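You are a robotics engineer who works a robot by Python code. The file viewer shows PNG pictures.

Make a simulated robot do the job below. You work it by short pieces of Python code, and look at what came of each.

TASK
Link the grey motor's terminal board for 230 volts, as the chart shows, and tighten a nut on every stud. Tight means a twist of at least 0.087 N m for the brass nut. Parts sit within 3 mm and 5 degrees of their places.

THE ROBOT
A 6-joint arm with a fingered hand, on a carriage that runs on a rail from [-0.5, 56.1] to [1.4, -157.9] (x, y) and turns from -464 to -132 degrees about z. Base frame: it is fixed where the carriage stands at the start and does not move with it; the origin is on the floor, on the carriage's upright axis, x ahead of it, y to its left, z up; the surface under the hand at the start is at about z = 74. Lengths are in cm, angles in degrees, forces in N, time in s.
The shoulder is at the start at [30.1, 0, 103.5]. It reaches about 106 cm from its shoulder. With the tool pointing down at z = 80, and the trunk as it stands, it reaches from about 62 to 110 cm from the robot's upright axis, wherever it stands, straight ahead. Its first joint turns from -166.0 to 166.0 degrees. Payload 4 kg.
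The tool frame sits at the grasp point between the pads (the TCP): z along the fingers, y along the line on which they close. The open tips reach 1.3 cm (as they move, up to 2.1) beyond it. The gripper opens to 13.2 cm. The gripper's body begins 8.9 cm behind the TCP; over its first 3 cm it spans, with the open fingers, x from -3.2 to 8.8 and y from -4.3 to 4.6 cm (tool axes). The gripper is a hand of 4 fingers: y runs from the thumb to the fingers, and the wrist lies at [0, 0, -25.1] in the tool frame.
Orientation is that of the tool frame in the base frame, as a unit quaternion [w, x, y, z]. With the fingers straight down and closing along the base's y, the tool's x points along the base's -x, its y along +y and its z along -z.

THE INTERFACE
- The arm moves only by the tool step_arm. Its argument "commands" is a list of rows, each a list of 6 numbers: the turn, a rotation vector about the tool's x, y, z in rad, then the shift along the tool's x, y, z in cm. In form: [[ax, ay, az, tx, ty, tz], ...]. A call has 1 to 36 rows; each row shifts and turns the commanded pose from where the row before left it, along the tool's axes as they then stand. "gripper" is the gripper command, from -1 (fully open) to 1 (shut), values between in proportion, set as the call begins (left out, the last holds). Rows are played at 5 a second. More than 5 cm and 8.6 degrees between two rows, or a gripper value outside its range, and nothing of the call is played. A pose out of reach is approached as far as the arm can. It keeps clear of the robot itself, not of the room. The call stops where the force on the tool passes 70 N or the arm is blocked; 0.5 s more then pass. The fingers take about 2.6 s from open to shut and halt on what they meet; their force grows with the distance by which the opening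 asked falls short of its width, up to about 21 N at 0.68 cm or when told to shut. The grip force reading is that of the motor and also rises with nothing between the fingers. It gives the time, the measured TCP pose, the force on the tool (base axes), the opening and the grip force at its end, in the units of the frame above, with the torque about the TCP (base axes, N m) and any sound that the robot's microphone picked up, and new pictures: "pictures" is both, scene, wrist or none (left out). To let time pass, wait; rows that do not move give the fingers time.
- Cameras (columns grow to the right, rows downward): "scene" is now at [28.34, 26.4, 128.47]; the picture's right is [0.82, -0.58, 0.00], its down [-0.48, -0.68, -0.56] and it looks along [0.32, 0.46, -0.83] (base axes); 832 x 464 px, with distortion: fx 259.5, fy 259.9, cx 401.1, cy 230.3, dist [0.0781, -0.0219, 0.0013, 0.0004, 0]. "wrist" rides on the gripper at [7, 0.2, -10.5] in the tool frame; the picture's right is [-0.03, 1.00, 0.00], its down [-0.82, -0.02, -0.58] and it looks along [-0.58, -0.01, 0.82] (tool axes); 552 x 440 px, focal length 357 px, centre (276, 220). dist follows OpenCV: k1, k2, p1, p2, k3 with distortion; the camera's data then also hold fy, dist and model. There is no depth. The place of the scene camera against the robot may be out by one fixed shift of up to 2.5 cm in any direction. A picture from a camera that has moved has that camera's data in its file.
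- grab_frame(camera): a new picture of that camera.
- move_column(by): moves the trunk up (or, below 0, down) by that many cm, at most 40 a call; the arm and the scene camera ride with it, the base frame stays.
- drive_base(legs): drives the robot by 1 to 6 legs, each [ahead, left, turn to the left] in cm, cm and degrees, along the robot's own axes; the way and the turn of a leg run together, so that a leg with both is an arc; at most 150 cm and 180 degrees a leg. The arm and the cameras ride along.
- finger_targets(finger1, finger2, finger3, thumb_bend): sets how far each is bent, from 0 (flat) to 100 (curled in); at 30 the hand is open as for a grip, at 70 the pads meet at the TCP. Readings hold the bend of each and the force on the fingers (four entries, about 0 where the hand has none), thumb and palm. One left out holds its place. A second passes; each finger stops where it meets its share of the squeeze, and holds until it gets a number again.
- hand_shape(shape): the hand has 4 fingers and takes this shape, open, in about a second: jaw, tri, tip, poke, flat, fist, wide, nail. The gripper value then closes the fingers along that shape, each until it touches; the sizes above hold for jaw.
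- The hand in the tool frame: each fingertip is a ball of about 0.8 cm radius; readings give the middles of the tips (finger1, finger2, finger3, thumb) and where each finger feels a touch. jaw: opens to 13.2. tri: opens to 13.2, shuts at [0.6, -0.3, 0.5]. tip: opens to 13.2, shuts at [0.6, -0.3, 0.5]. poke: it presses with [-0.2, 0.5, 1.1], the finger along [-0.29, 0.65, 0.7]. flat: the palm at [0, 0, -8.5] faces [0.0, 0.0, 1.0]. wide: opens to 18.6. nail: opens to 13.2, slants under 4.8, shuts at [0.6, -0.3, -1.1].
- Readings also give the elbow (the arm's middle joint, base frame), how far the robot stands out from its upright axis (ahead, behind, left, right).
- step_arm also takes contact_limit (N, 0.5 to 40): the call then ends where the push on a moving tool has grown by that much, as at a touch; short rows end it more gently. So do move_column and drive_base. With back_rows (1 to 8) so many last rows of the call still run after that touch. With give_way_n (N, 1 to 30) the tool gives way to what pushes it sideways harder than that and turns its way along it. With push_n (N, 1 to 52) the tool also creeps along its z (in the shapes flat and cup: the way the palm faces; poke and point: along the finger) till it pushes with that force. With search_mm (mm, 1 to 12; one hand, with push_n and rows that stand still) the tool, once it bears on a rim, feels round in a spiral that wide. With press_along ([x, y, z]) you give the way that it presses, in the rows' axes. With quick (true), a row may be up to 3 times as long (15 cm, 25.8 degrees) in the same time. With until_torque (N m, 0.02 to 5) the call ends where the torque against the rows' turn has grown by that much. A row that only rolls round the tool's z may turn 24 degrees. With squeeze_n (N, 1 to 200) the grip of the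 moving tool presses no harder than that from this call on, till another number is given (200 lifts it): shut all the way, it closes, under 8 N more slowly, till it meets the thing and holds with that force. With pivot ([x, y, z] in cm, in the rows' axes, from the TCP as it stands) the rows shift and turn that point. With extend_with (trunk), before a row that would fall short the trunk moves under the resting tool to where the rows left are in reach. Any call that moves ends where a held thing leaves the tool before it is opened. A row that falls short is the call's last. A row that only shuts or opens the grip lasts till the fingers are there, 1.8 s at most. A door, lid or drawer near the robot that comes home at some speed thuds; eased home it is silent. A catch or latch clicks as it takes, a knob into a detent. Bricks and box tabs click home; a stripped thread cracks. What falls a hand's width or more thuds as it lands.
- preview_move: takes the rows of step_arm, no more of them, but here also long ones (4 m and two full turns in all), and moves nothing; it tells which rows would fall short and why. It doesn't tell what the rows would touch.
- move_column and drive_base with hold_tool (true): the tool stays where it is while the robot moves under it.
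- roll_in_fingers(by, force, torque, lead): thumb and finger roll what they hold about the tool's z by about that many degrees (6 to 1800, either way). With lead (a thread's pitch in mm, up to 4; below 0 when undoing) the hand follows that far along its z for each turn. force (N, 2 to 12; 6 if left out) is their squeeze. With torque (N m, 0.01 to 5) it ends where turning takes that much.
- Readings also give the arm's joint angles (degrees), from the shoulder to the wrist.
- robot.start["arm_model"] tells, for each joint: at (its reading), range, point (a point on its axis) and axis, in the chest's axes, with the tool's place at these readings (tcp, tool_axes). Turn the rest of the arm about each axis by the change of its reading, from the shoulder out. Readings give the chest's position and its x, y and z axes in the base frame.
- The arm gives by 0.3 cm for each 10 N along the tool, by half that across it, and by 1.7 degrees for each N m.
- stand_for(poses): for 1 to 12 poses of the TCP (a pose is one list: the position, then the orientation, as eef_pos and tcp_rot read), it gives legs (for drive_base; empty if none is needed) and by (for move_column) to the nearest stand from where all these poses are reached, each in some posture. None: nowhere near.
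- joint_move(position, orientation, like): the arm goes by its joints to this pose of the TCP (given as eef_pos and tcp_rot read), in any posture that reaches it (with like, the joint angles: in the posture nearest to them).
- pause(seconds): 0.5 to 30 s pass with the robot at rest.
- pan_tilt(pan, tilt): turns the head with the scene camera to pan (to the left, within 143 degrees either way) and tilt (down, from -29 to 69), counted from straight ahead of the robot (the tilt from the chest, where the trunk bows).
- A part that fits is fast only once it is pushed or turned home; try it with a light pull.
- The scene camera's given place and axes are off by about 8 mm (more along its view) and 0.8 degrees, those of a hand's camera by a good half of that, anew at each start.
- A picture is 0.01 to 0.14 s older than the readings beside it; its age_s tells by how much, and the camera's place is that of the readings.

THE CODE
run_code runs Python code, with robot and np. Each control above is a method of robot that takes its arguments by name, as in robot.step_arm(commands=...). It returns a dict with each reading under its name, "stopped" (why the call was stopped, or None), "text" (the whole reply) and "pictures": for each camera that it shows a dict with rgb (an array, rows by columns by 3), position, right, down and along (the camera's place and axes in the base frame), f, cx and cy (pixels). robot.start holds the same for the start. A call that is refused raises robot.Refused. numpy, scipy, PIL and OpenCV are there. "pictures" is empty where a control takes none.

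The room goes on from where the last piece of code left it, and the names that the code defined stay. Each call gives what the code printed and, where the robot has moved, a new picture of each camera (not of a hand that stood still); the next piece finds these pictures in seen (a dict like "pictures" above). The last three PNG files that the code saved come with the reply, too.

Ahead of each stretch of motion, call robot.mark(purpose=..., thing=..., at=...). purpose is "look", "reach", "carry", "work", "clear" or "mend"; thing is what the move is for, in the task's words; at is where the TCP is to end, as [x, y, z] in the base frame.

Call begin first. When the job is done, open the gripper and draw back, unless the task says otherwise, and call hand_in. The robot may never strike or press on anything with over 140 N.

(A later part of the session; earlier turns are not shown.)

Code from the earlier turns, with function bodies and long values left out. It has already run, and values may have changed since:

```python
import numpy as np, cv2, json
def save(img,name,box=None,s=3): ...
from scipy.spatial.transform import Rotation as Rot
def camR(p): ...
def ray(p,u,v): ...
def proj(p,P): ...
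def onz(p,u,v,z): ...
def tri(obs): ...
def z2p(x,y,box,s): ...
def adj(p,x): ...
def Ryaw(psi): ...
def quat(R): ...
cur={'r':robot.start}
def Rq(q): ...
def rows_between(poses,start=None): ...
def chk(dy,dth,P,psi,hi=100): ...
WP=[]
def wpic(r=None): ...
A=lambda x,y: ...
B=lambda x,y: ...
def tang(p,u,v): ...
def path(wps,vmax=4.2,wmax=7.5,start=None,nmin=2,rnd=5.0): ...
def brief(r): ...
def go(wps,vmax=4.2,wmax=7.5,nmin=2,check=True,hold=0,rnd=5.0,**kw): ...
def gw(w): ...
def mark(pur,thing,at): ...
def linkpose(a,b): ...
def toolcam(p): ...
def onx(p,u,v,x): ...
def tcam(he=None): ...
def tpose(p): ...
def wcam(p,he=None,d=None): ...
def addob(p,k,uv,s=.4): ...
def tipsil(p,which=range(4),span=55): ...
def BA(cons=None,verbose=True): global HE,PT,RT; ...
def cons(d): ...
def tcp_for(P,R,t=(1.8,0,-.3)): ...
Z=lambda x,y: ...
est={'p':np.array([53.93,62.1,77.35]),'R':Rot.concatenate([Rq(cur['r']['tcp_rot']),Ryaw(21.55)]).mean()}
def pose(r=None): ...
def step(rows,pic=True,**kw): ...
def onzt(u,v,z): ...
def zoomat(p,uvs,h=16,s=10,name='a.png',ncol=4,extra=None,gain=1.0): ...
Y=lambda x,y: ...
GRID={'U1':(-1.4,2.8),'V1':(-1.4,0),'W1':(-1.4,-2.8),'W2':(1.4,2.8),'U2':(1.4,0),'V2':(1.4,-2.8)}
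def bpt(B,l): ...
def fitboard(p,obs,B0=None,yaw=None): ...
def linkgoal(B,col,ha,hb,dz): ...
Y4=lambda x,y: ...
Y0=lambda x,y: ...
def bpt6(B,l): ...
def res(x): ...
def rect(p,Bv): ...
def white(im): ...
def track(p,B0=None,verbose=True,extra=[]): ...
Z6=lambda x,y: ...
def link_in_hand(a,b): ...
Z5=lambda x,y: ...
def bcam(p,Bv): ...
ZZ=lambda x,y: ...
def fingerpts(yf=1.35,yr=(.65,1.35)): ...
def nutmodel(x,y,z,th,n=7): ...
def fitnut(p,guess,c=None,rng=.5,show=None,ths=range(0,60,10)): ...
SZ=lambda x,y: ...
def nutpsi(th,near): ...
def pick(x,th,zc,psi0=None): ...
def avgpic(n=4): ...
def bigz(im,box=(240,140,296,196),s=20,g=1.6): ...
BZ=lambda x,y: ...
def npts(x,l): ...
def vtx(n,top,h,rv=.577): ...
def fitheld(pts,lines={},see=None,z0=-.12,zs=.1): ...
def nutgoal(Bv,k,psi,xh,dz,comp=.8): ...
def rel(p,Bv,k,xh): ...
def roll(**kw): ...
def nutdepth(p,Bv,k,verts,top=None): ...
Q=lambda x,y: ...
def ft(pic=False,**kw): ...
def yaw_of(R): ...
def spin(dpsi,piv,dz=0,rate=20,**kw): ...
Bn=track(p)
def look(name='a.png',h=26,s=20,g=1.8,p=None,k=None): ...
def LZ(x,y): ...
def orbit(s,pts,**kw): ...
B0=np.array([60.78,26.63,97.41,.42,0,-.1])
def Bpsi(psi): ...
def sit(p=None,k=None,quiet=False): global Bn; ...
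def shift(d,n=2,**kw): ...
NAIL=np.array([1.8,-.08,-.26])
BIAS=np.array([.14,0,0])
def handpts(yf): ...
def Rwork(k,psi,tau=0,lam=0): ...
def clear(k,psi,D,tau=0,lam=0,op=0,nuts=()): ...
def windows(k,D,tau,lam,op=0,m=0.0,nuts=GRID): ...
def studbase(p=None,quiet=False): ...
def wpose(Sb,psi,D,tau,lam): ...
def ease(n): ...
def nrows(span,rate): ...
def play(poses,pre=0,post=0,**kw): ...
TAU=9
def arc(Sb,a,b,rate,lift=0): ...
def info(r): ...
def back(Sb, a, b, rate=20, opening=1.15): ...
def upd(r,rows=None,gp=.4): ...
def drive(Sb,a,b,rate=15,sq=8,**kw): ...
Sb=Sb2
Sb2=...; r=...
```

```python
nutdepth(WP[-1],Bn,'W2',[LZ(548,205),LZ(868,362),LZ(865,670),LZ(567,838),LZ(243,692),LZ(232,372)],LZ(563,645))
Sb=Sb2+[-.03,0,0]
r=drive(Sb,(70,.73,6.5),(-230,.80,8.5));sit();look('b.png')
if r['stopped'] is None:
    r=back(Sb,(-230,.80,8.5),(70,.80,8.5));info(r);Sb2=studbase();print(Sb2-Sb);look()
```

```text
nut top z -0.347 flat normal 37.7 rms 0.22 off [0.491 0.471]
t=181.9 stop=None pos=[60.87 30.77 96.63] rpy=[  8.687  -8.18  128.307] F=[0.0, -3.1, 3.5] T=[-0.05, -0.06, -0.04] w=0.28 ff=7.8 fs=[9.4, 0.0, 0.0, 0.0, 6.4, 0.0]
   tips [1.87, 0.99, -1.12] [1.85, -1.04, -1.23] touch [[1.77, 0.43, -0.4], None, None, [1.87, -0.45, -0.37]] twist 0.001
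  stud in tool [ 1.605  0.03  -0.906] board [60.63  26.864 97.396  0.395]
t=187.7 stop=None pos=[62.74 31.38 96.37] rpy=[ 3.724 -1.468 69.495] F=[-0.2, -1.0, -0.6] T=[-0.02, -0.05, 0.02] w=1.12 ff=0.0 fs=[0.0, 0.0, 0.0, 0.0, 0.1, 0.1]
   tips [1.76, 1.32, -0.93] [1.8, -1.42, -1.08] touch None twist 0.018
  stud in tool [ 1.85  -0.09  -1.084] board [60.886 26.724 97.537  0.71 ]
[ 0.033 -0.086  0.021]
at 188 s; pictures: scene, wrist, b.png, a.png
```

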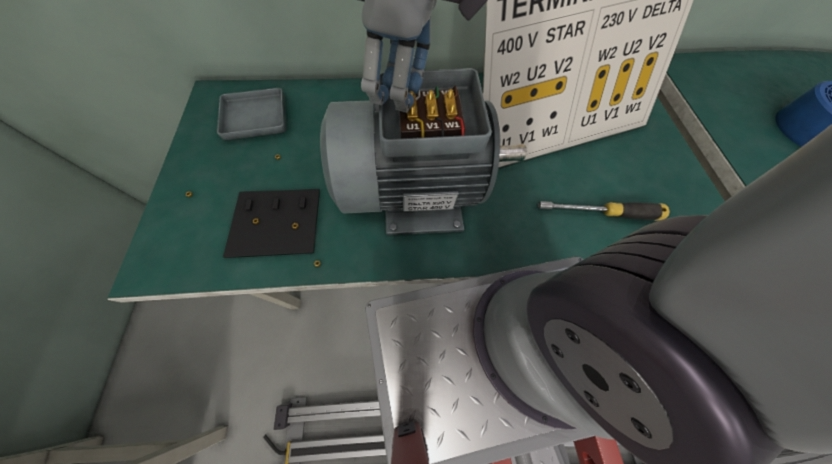

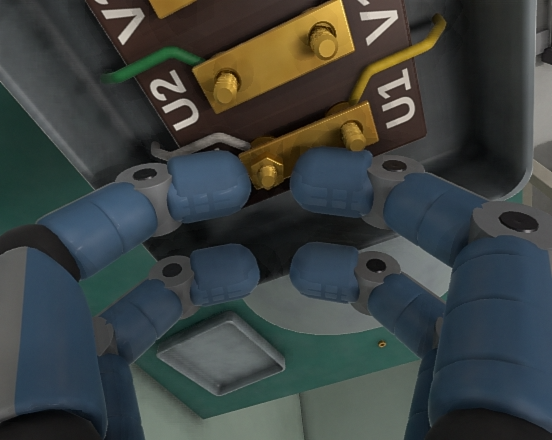

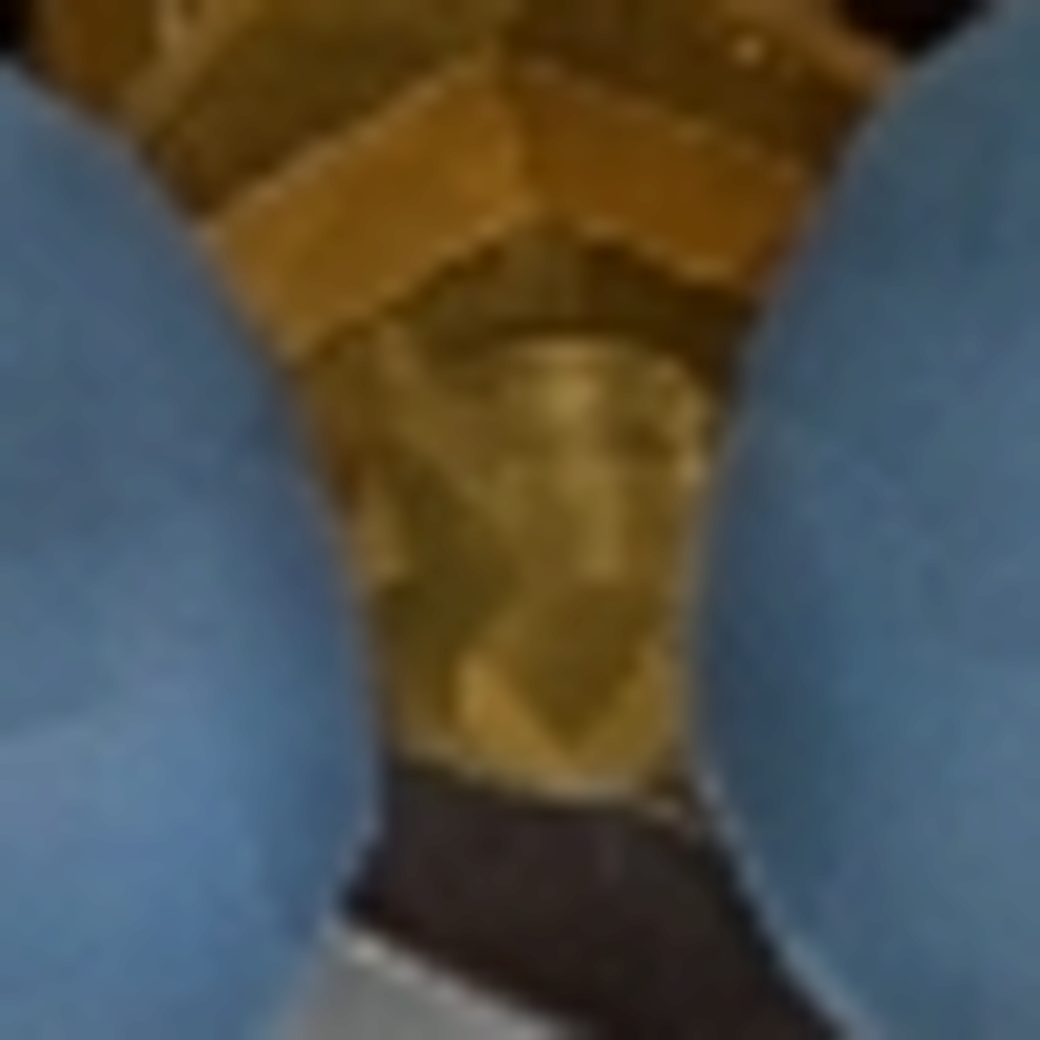

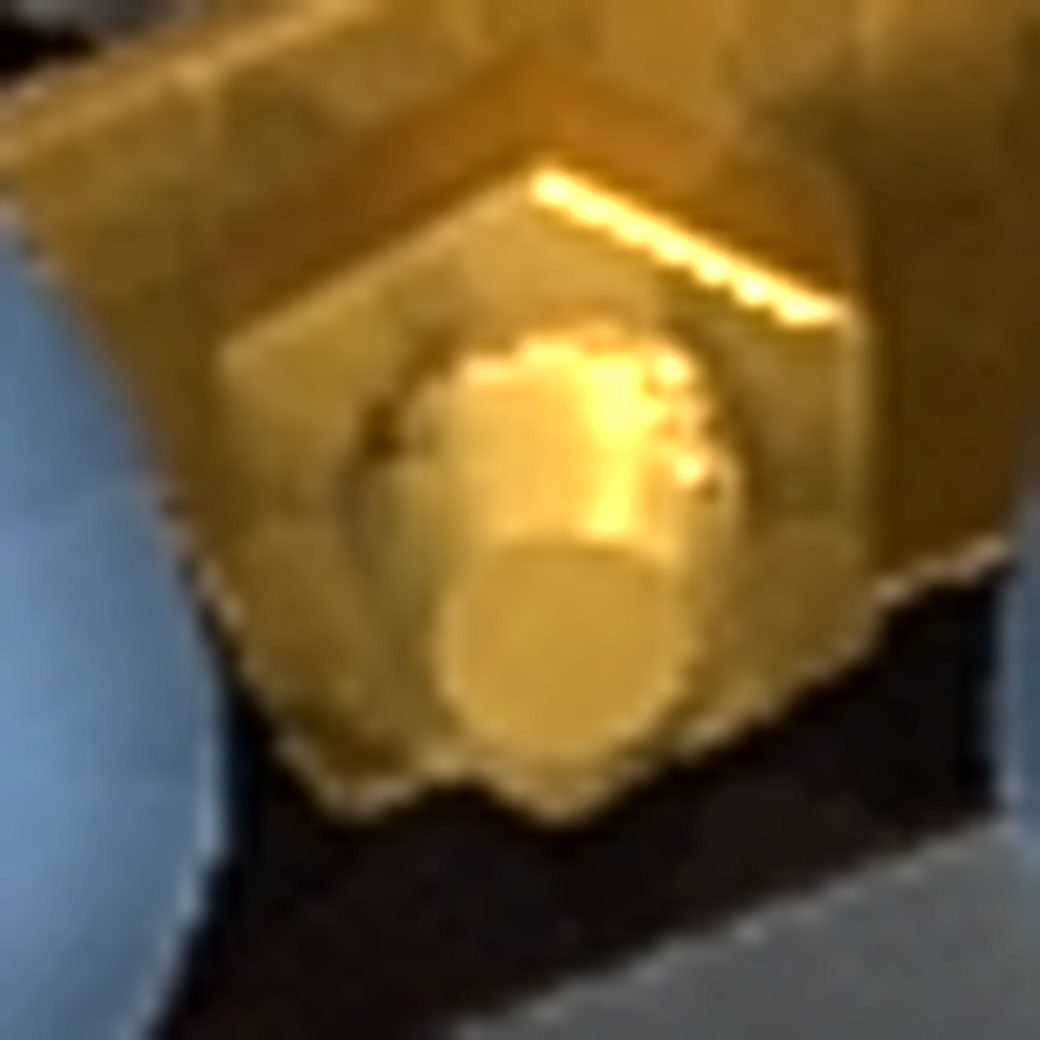

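```python
nutdepth(WP[-1],Bn,'W2',[LZ(540,172),LZ(862,315),LZ(870,640),LZ(556,825),LZ(218,355)],LZ(563,650))
c=bcam(WP[-1],Bn);off=np.array(LZ(563,650))-proj(c,[1.4,2.8,0])[0]
for z in(-.9,-1,-1.1):print(z,onz(c,*(np.array(LZ(345,822))-off),z))
```

```text
nut top z -0.46 flat normal 38.5 rms 0.29 off [0.409 0.833]
-0.9 [ 2.039  3.441 -0.9  ]
-1 [ 2.063  3.497 -1.   ]
-1.1 [ 2.087  3.553 -1.1  ]
at 188 s; pictures: none, as the robot has not moved
```

```python
def playp(poses,post=0,**kw):
    """rows about the pinch as pivot"""
    pv=NAIL+BIAS;p,R=pose()
    rows=rows_between([(q+Rq_.apply(pv),Rq_) for q,Rq_ in poses],start=(p+R.apply(pv),R))+[[0]*6]*post
    r=robot.step_arm(commands=rows,pivot=[float(a) for a in pv],pictures='wrist',**kw);cur['r']=r
    est['p'],est['R']=poses[-1] if r['stopped'] is None else pose(r)
    brief(r);w=wpic(r);w['tp']=pose();return r
def drive(Sb,a,b,rate=15,sq=8,pre=3,**kw):
    p0=wpose(Sb,a[0],a[1],TAU,a[2])
    r=playp([p0]*pre+arc(Sb,a,b,rate),quick=rate>8.5,gripper=1,squeeze_n=sq,**kw);cur['tz']=info(r);return r
Sb=(Sb+Sb2)/2
r=drive(Sb,(70,.80,8.5),(-230,.83,9),rate=13,until_torque=.09);sit();look('a.png');print(r['text'][:600])
```

```text
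t=194.6 stop=None pos=[60.83 30.85 96.69] rpy=[  9.113  -8.226 128.119] F=[0.2, -3.8, 3.3] T=[-0.02, -0.03, -0.01] w=0.23 ff=8.4 fs=[8.7, 0.0, 0.0, 0.0, 7.3, 0.0]
   tips [1.85, 1.0, -1.04] [1.82, -1.0, -1.13] touch [[1.73, 0.52, -0.3], None, None, [1.92, -0.48, -0.41]] twist 0.037
  stud in tool [ 1.616  0.031 -0.918] board [60.664 26.814 97.387  0.498]
clock: 194.6
eef_pos: [60.83, 30.85, 96.69]
tcp_rot: [0.04, 0.897, -0.43, -0.099]
wrist_force: [0.2, -3.8, 3.3]
wrist_torque: [-0.02, -0.03, -0.01]
grip_width: 0.23
finger_force: 8.4
shape: nail
bend: [73.0, 76.0, 76.0, 59.0]
finger forces: [8.7, 0.0, 0.0, 0.0, 7.3, 0.0]
fingertips: [[1.85, 1.0, -1.04], [-1.83, 0.56, -1.26], [-1.82, -0.56, -1.17], [1.82, -1.0, -1.13]]
touch: [[1.73, 0.52, -0.3], -, -, [1.92, -0.48, -0.41]]
joint angles: [-14.0, 8.8, 0.0, 125.7, 6.8, 56.5, 160.9]
elbow: [38.86, 18.64, 144.69]
joints allow a turn about the tool's z of: [10.0, -330.0]
trunk travel left (down, up)
at 195 s; pictures: scene, wrist, a.png
```

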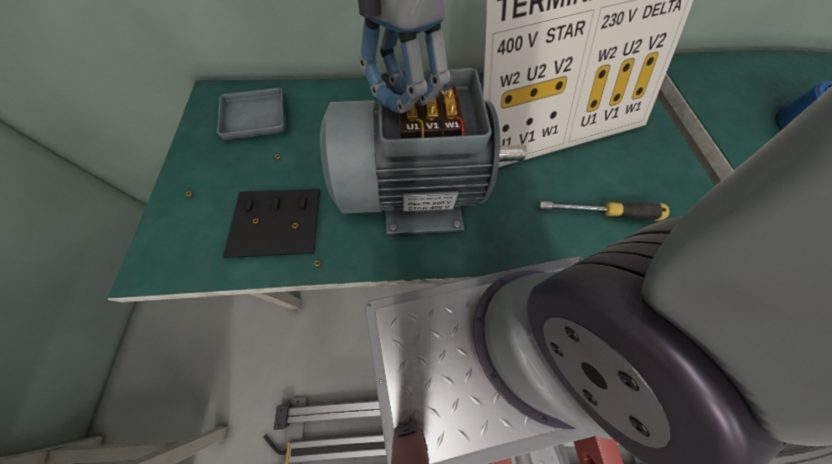

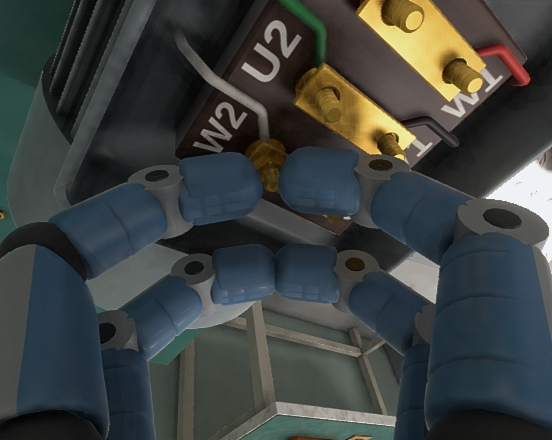

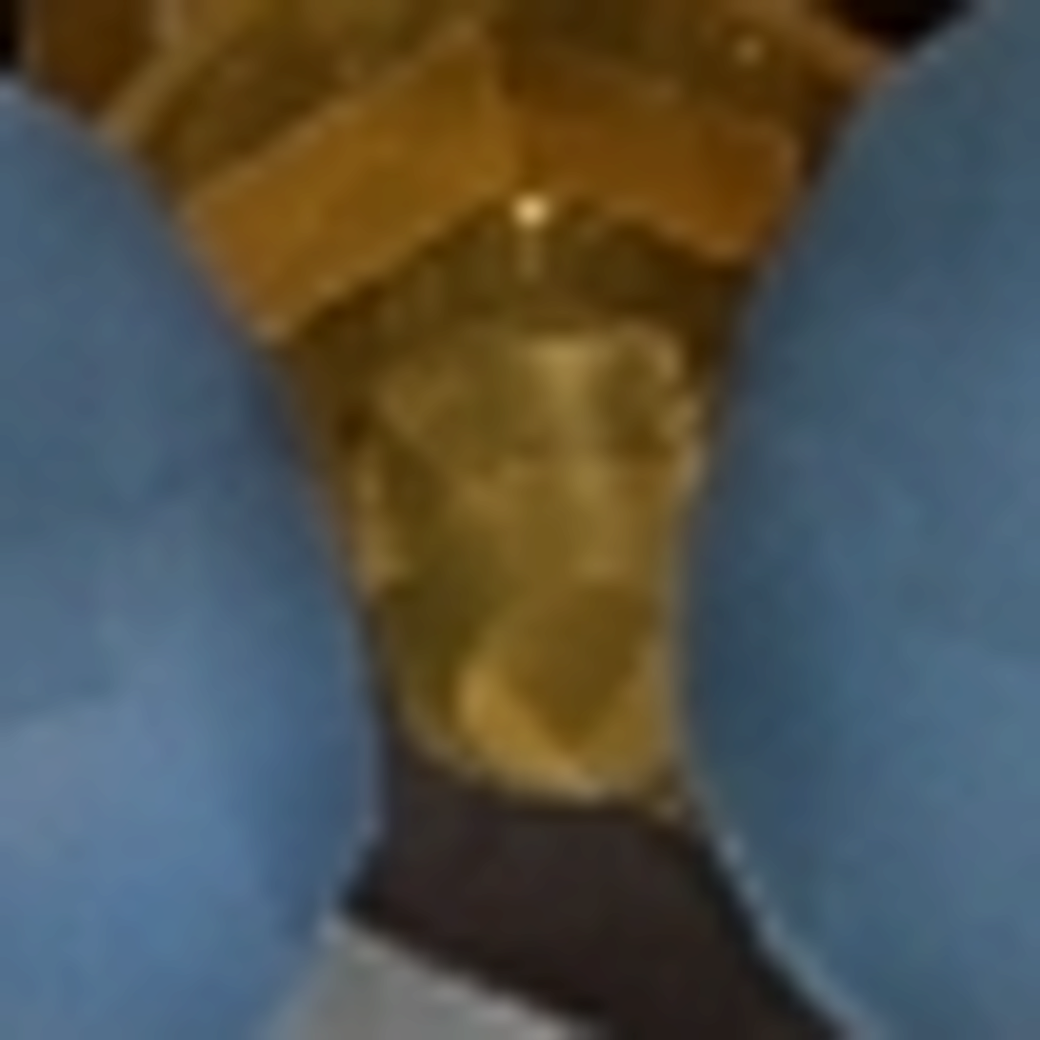

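```python
r=back(Sb,(-230,.83,9),(70,.86,9));info(r);Sb2=studbase();print(Sb2-Sb);look()
```

```text
t=200.4 stop=None pos=[62.75 31.37 96.46] rpy=[ 3.862 -0.873 69.673] F=[0.0, -0.2, 0.3] T=[-0.03, 0.02, -0.02] w=1.16 ff=0.1 fs=[0.0, 0.0, 0.0, 0.0, 0.0, 0.0]
   tips [1.76, 1.4, -1.1] [1.75, -1.45, -1.14] touch None twist -0.021
  stud in tool [ 1.877 -0.038 -1.066] board [60.838 26.685 97.469  0.472]
[-0.02  -0.087 -0.055]
at 200 s; pictures: scene, wrist, a.png
```

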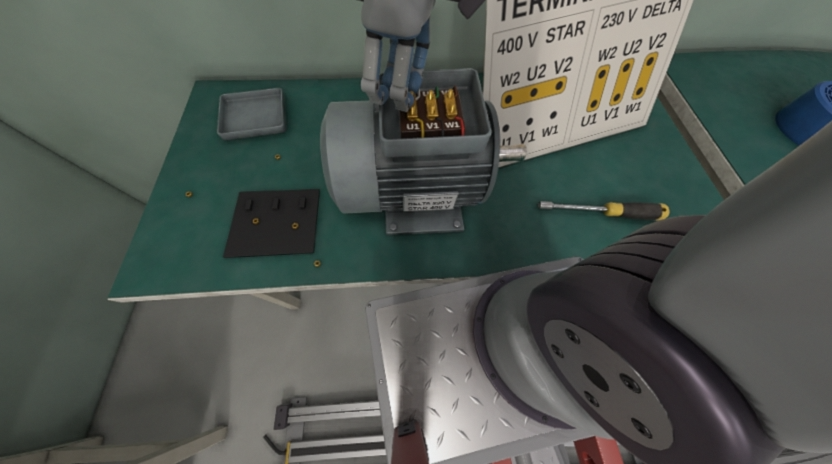

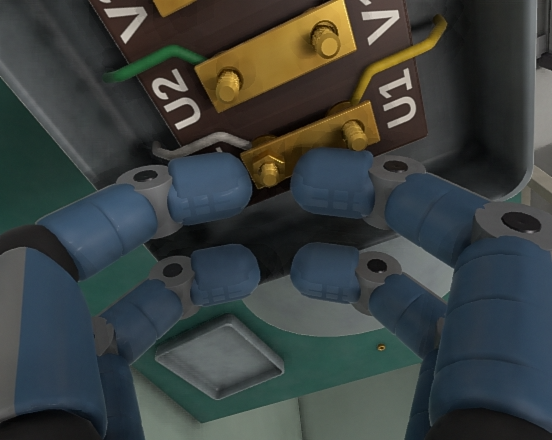

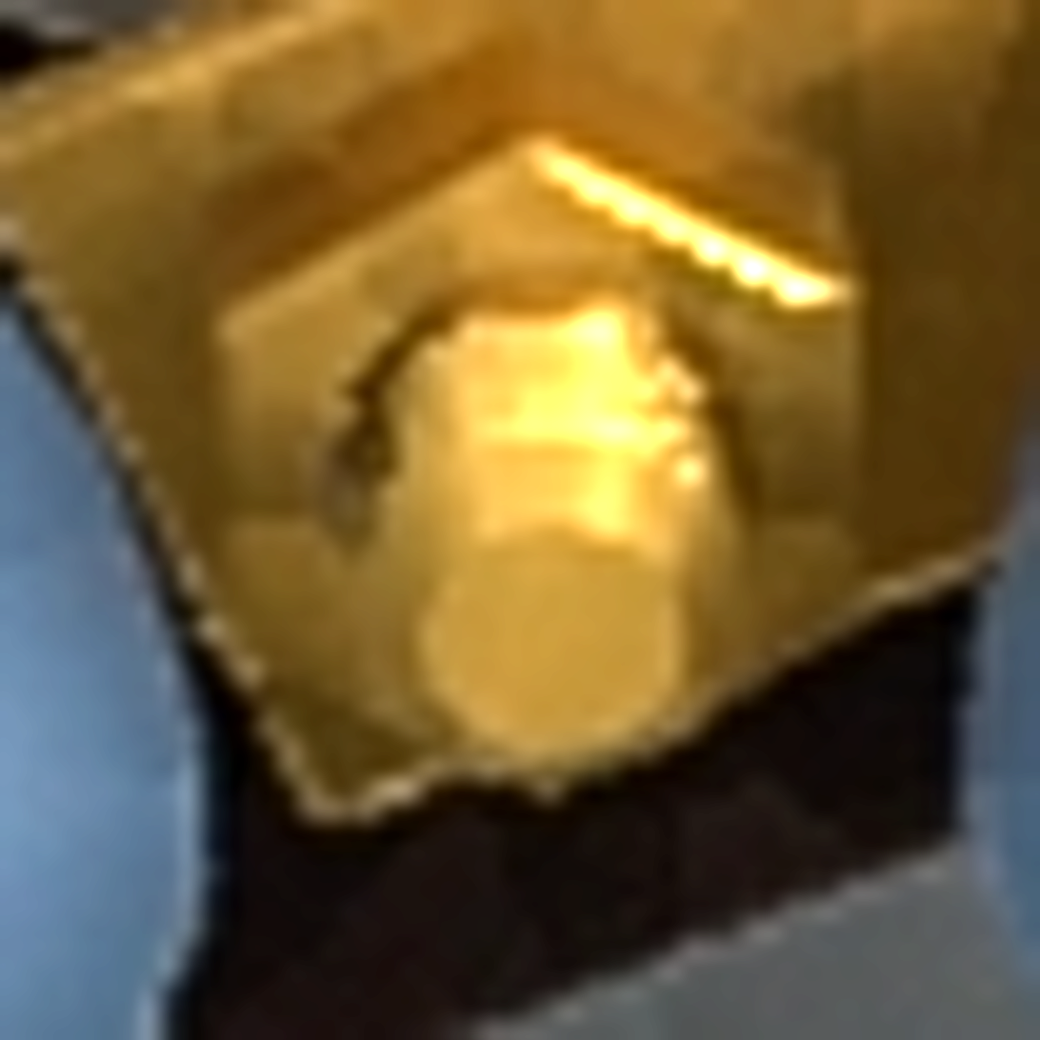

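```python
nutdepth(WP[-1],Bn,'W2',[LZ(535,142),LZ(858,292),LZ(548,798),LZ(215,330)],LZ(553,645))
Sb=Sb+(Sb2-Sb)*[.4,.4,.7]
r=drive(Sb,(70,.85,9),(-230,.87,9.5),rate=12,until_torque=.08);sit();look('a.png');print(yaw_of(pose()[1]))
```

```text
nut top z -0.53 flat normal 38.0 rms 0.25 off [0.249 0.716]
t=206.6 stop=stopped in row 27: the torque grew by the amount asked; the commanded pose is now the measured one pos=[60.39 29.31 97.04] rpy=[  6.759 -15.526 179.657] F=[-0.2, -0.1, 1.7] T=[0.0, -0.06, -0.01] w=0.18 ff=8.5 fs=[7.6, 0.0, 0.0, 0.1, 6.7, 0.0]
   tips [1.8, 0.8, -1.21] [1.81, -1.1, -1.12] touch [[1.8, 0.34, -0.65], None, None, [2.01, -0.63, -0.3]] twist -0.008
  stud in tool [ 1.459  0.042 -0.805] board [60.632 26.543 97.426  0.426]
179.6567891598375
at 207 s; pictures: scene, wrist, a.png
```

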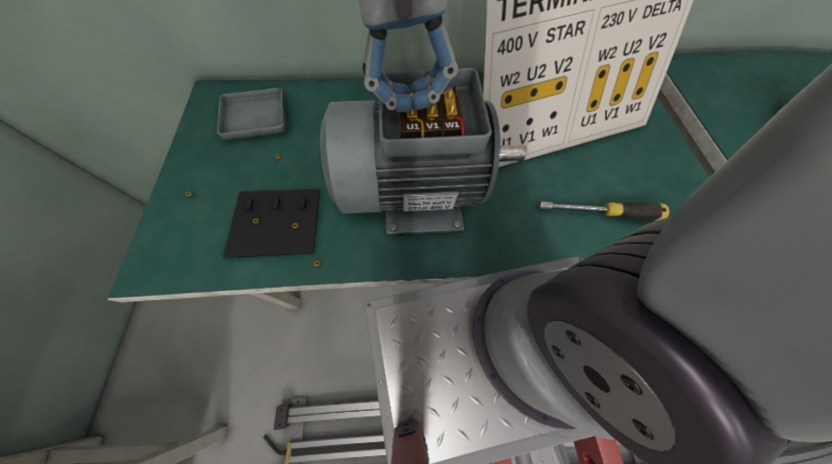

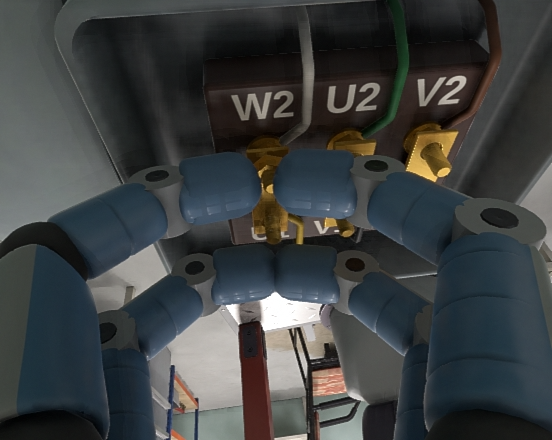

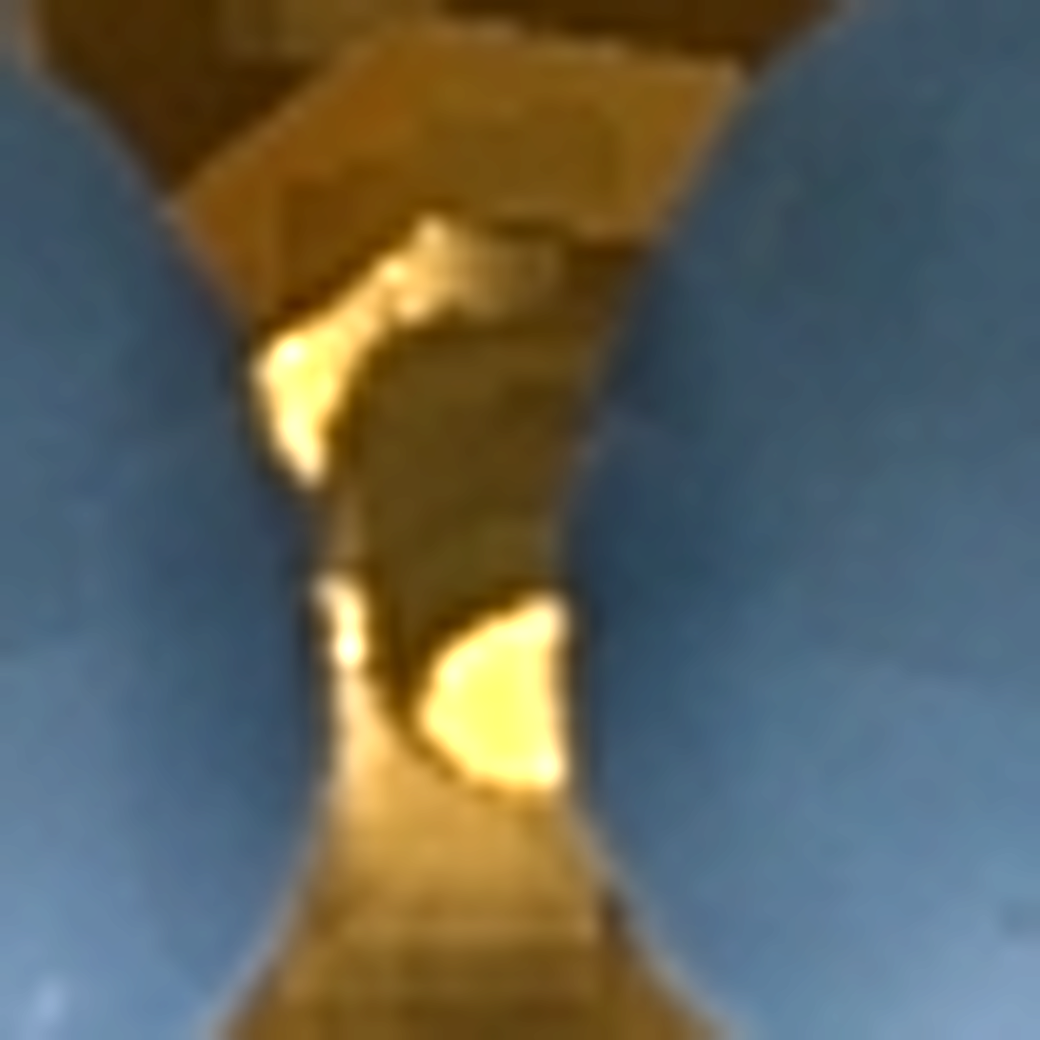

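```python
print(windows('W2',.9,4,2,0,0,()),windows('W2',.9,4,2,1,0,()))
def swing(Sb,a,b,rate=20,opening=1.15,lift=.35):
    """a,b=(psi,D,lam,tau): open, rise, swing, come down"""
    a=np.array(a,float);b=np.array(b,float);n=max(4,nrows(b[0]-a[0],rate));ps=[wpose(Sb,a[0],a[1],a[3],a[2]),wpose(Sb,a[0],a[1]-lift*.6,a[3],a[2])]
    for i,u in enumerate(ease(n)):
        q=a+(b-a)*u;ps.append(wpose(Sb,q[0],q[1]-lift*min(1,(n-1-i)/2.0),q[3],q[2]))
    return play(ps,pre=1,quick=True,gripper=gw(opening))
p,R=pose();s=sit();Sb=p+R.apply(s+BIAS);print(Sb)
r=swing(Sb,(-180,.62,9.4,9),(-43,.8,2,4),lift=.45);info(r);Sb2=studbase();print(Sb2-Sb);look()
```

```text
[(-200, -234), (-14, -70), (72, 18)] [(-200, -234), (-128, -142), (-16, -70), (70, 20)]
  stud in tool [ 1.459  0.042 -0.805] board [60.632 26.543 97.426  0.426]
[62.146 29.353 97.387]
t=210.1 stop=None pos=[63.59 28.04 96.6 ] rpy=[ -2.138  -3.664 -42.64 ] F=[2.5, -0.5, 3.6] T=[0.0, 0.13, 0.01] w=1.19 ff=0.1 fs=[0.0, 0.0, 0.1, 0.0, 2.8, 0.0]
   tips [1.79, 1.33, -1.11] [1.89, -1.37, -1.11] touch [None, None, None, [2.0, -3.81, -0.88]] twist 0.035
  stud in tool [ 1.709 -0.059 -1.019] board [60.923 26.459 97.35   0.271]
[ 0.061  0.008 -0.038]
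at 210 s; pictures: scene, wrist, a.png
```

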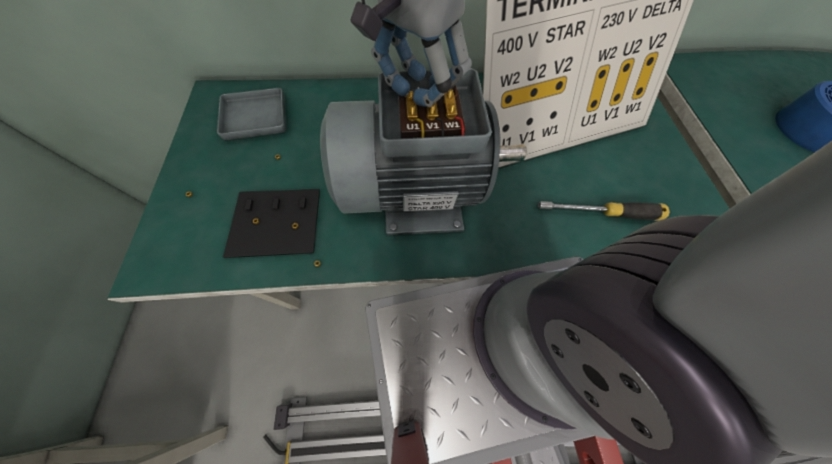

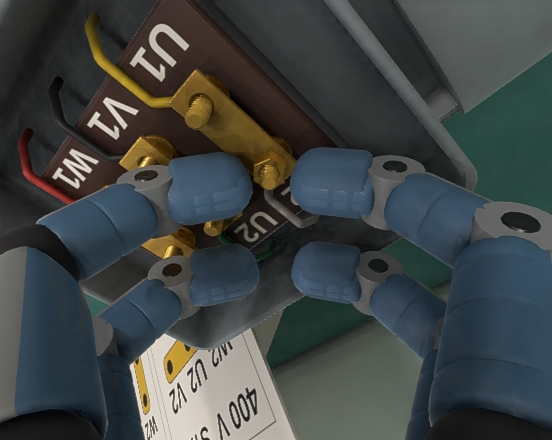

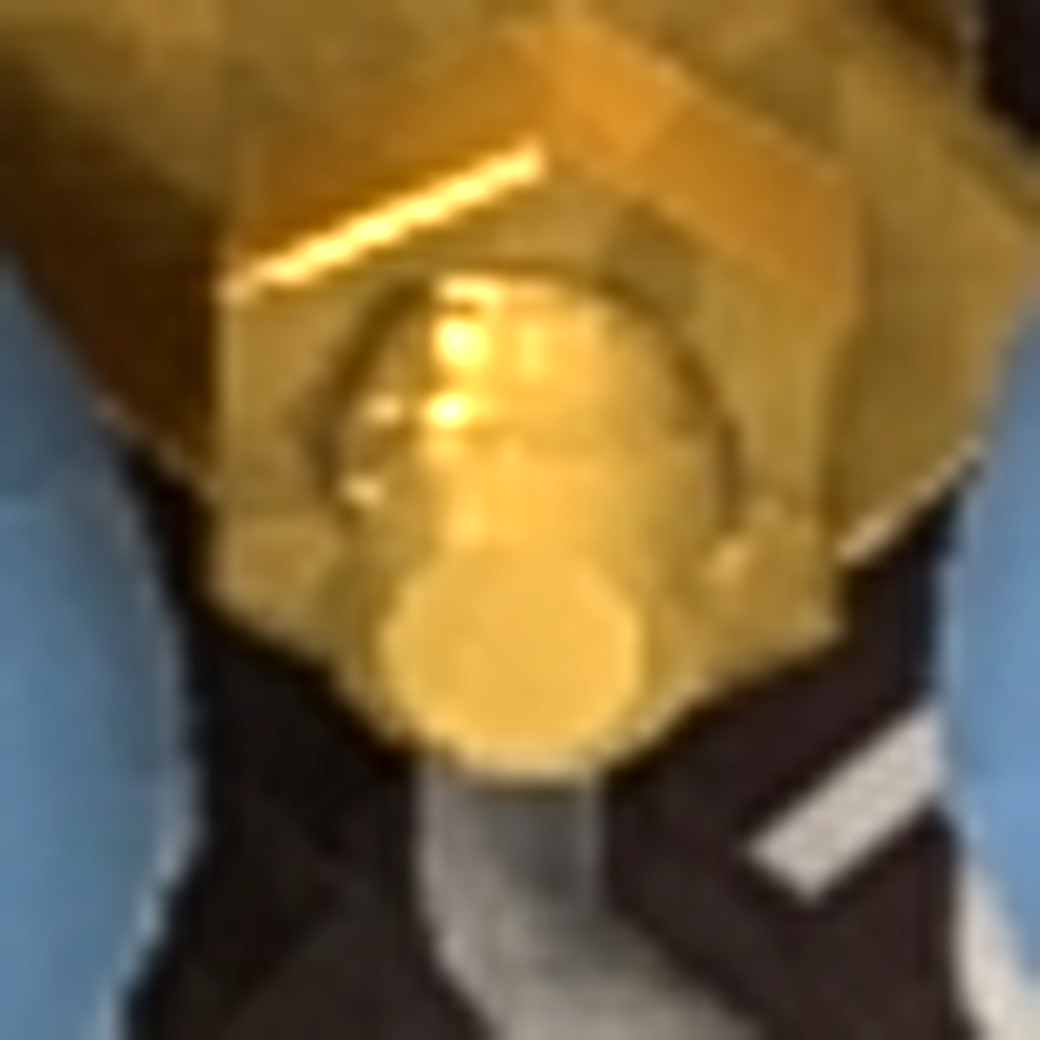

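```python
import inspect
mark('work','nut on stud W2',pose()[0])
r=play([wpose(Sb2,-43,.85,4,2)]*5,gripper=1,squeeze_n=18);info(r);sit();look()
```

```text
t=211.2 stop=None pos=[63.53 28.16 96.37] rpy=[ -1.913  -3.586 -43.011] F=[-1.0, -0.3, 3.0] T=[0.01, 0.05, -0.03] w=0.33 ff=5.1 fs=[4.7, 0.0, 0.0, 0.0, 5.6, 0.0]
   tips [1.84, 0.99, -1.12] [1.84, -1.15, -1.21] touch [[2.15, 0.38, -0.53], None, None, [1.81, -0.62, -0.57]] twist -0.047
  stud in tool [ 1.712 -0.088 -1.157] board [60.967 26.454 97.404  0.455]
at 211 s; pictures: scene, wrist, a.png
```

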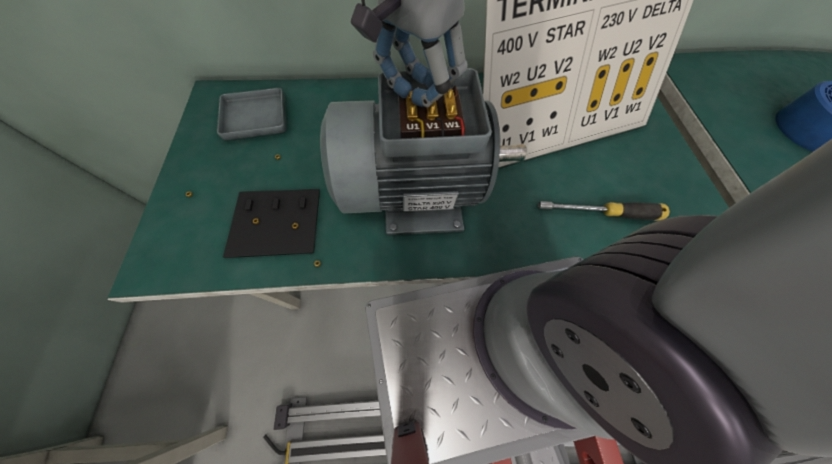

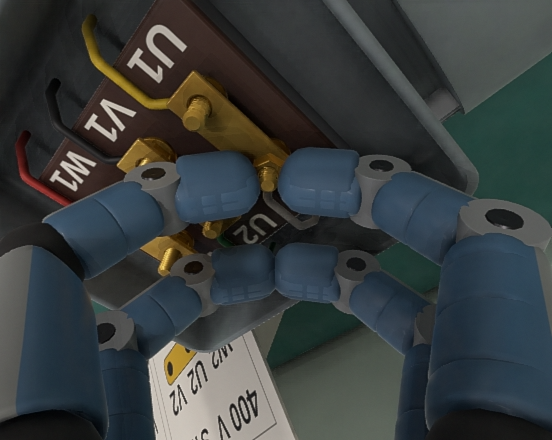

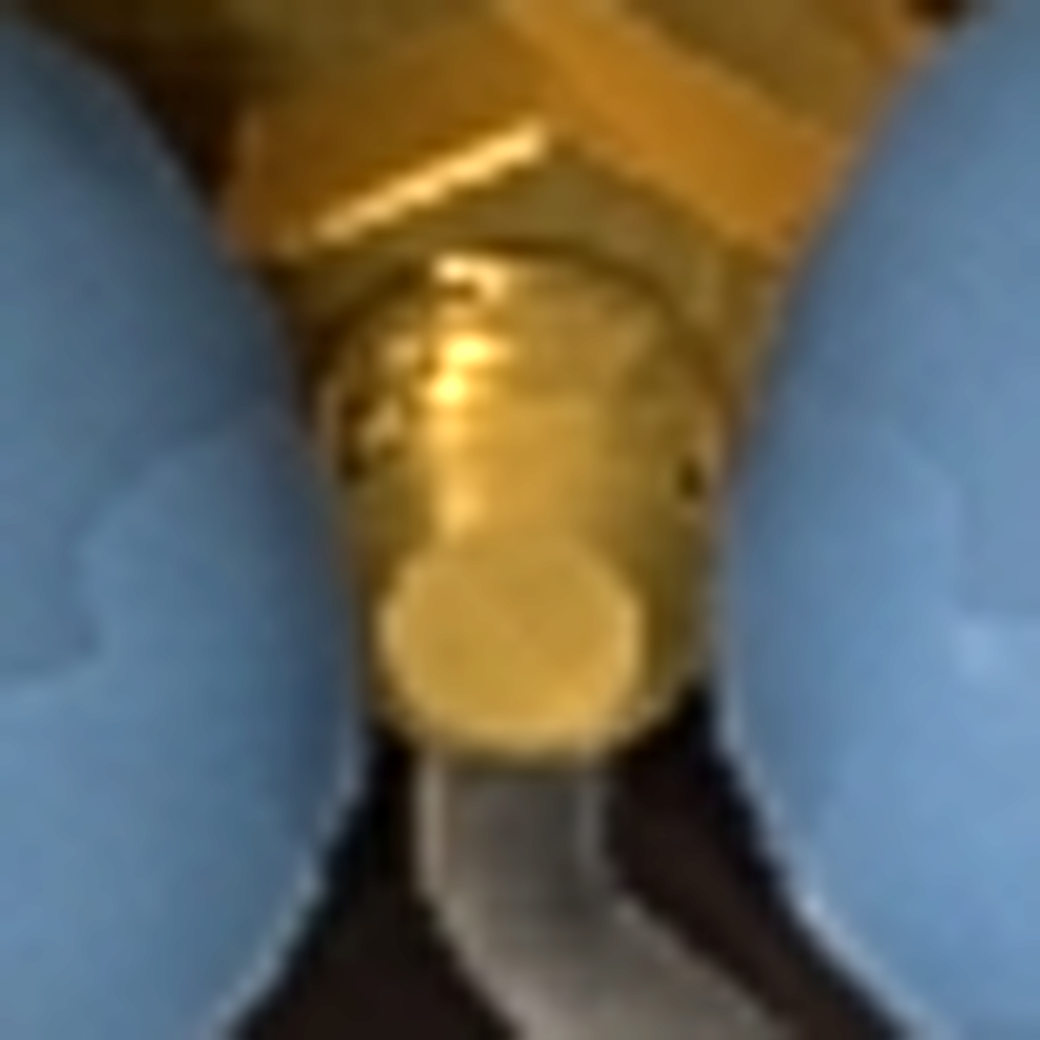

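View /tmp/a.png

```text
The path /tmp/a.png does not exist. Please provide a valid path.
```

```python
r=play([wpose(Sb2,-43,.97,4,2)]*4,gripper=1,squeeze_n=21);info(r);sit()
print(r['bend'])
```

```text
t=212.1 stop=None pos=[63.52 28.15 96.38] rpy=[ -1.959  -3.479 -42.905] F=[-0.8, -0.4, 5.0] T=[0.03, 0.09, -0.01] w=0.3 ff=5.1 fs=[6.2, 0.0, 0.0, 0.1, 7.8, 0.0]
   tips [1.84, 0.99, -1.12] [1.84, -1.15, -1.21] touch [[2.12, 0.54, -0.52], None, None, [1.81, -0.56, -0.6]] twist -0.026
  stud in tool [ 1.711 -0.068 -1.147] board [60.981 26.467 97.276  0.441]
[73.0, 75.0, 75.0, 58.0]
at 212 s; pictures: scene, wrist
```

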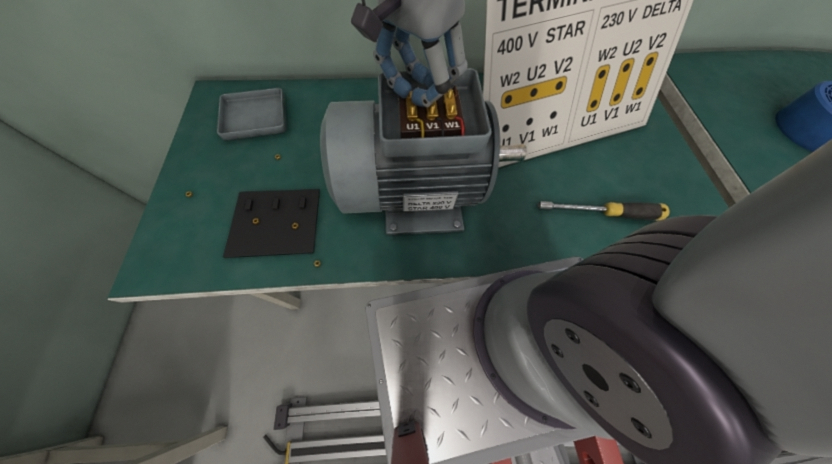

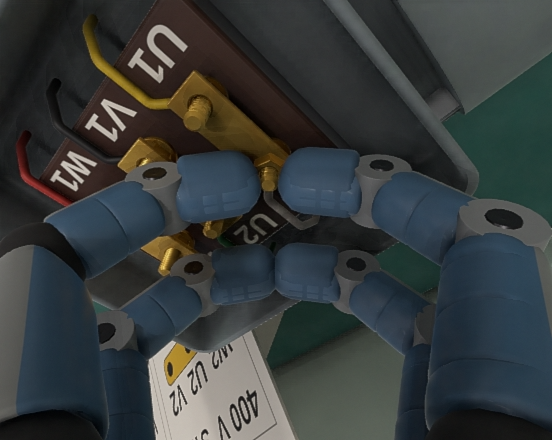

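```python
Wb=WP[-1]
r=playp([wpose(Sb2,p_,.97,4,2) for p_ in np.arange(-45,-69,-2.5)],until_torque=.15);info(r);sit();look();print(r['text'][:200])
```

```text
t=214.6 stop=None pos=[62.95 27.7  96.44] rpy=[ -2.146  -4.443 -66.979] F=[-0.4, -0.7, 6.5] T=[0.11, 0.06, 0.06] w=0.28 ff=16.3 fs=[15.0, 0.0, 0.0, 0.1, 17.3, 0.0]
   tips [1.84, 0.99, -1.12] [1.96, -1.1, -1.06] touch [[1.81, 0.52, -0.4], None, None, [2.01, -0.64, -0.5]] twist 0.047
  stud in tool [ 1.694 -0.081 -1.113] board [60.898 26.411 97.248 -0.03 ]
clock: 214.6
eef_pos: [62.95, 27.7, 96.44]
tcp_rot: [0.022, 0.552, 0.833, -0.037]
wrist_force: [-0.4, -0.7, 6.5]
wrist_torque: [0.11, 0.06, 0.06]
grip_width: 0.28
finger_force: 16.3
shape: nail
bend:
at 215 s; pictures: scene, wrist, a.png
```

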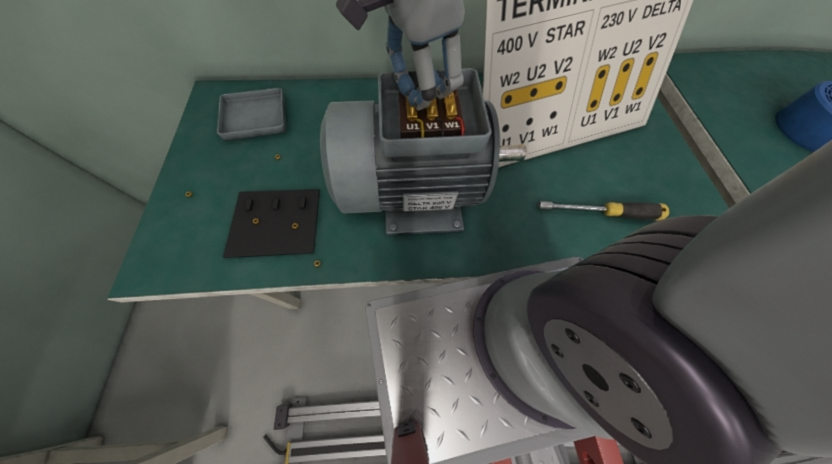

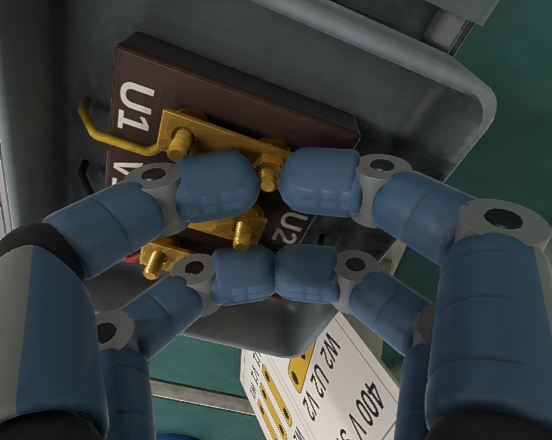

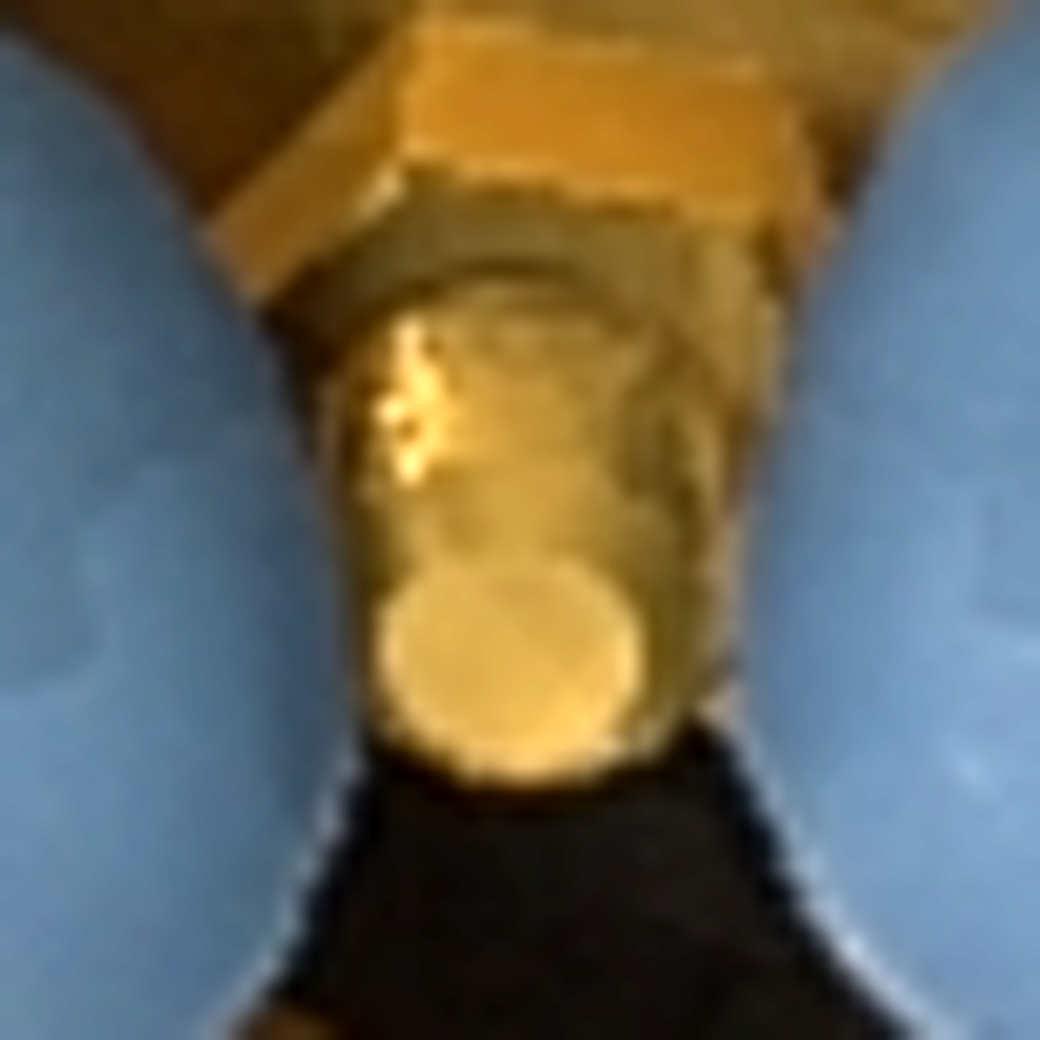

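```python
nutdepth(WP[-1],Bn,'W2',[LZ(410,160),LZ(795,225),LZ(245,305)],LZ(510,665))
for i in range(5):
    r=robot.pause(seconds=.5);print(r['wrist_force'],r['wrist_torque'],r['finger forces']);info(r)
print(r['text'])
```

```text
nut top z -0.647 flat normal 33.5 rms 1.83 off [-0.753  0.618]
[-0.3, -0.7, 6.6] [0.11, 0.03, 0.16] [17.6, 0.0, 0.1, 0.0, 20.4, 0.1]
   tips [1.84, 0.99, -1.12] [1.96, -1.1, -1.06] touch [[1.85, 0.48, -0.36], None, None, [2.05, -0.67, -0.49]] twist 0.149
[-0.1, -0.5, 5.3] [0.15, 0.05, 0.08] [19.6, 0.1, 0.0, 0.0, 22.3, 0.0]
   tips [1.84, 0.99, -1.12] [1.96, -1.1, -1.06] touch [[1.8, 0.47, -0.42], None, None, [1.95, -0.62, -0.58]] twist 0.074
[-0.9, -1.0, 5.8] [0.15, 0.06, 0.11] [19.6, 0.0, 0.0, 0.1, 22.3, 0.1]
   tips [1.84, 0.99, -1.12] [1.96, -1.1, -1.06] touch [[1.79, 0.44, -0.46], None, None, [1.97, -0.61, -0.46]] twist 0.086
[0.4, -0.5, 6.1] [0.11, 0.05, 0.1] [19.7, 0.1, 0.0, 0.1, 22.3, 0.0]
   tips [1.84, 0.99, -1.12] [1.96, -1.1, -1.06] touch [[1.76, 0.51, -0.42], None, None, [1.99, -0.63, -0.47]] twist 0.103
[-0.3, -0.9, 6.5] [0.13, 0.01, 0.11] [19.6, 0.0, 0.0, 0.0, 22.3, 0.1]
   tips [1.84, 0.99, -1.12] [1.96, -1.1, -1.06] touch [[1.81, 0.54, -0.42], None, None, [1.96, -0.62, -0.49]] twist 0.097
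clock: 217.2
eef_pos: [62.95, 27.7, 96.44]
tcp_rot: [0.022, 0.551, 0.833, -0.037]
wrist_force: [-0.3, -0.9, 6.5]
mean force: [-0.28, -0.27, 6.07]
wrist_torque: [0.13, 0.01, 0.11]
grip_width: 0.25
finger_force: 21.7
shape: nail
bend: [73.0, 76.0, 76.0, 58.0]
finger forces: [19.6, 0.0, 0.0, 0.0, 22.3, 0.1]
fingertips: [[1.84, 0.99, -1.12], [-1.76, 0.51, -1.26], [-1.75, -0.47, -1.18], [1.96, -1.1, -1.06]]
touch: [[1.81, 0.54, -0.42], -, -, [1.96, -0.62, -0.49]]
joint angles: [-14.9, 4.9, 0.0, 130.4, -5.9, 47.1, 6.0]
elbow: [36.46, 17.35, 145.28]
trunk travel left (down, up): [-35.0, 27.8]
robot x, y, heading: [0.03, 9.2, 10.0]
stands out: [71.9, 44.2, 71.3, 189.5]
chest position: [29.54, 14.29, 103.57]
chest axes: [[0.9848, 0.1736, 0.0001], [-0.1736, 0.9848, 0.0], [-0.0001, -0.0001, 1.0]]
head pan, tilt: [-12.0, 66.0]
at 217 s; pictures: scene, wrist
```

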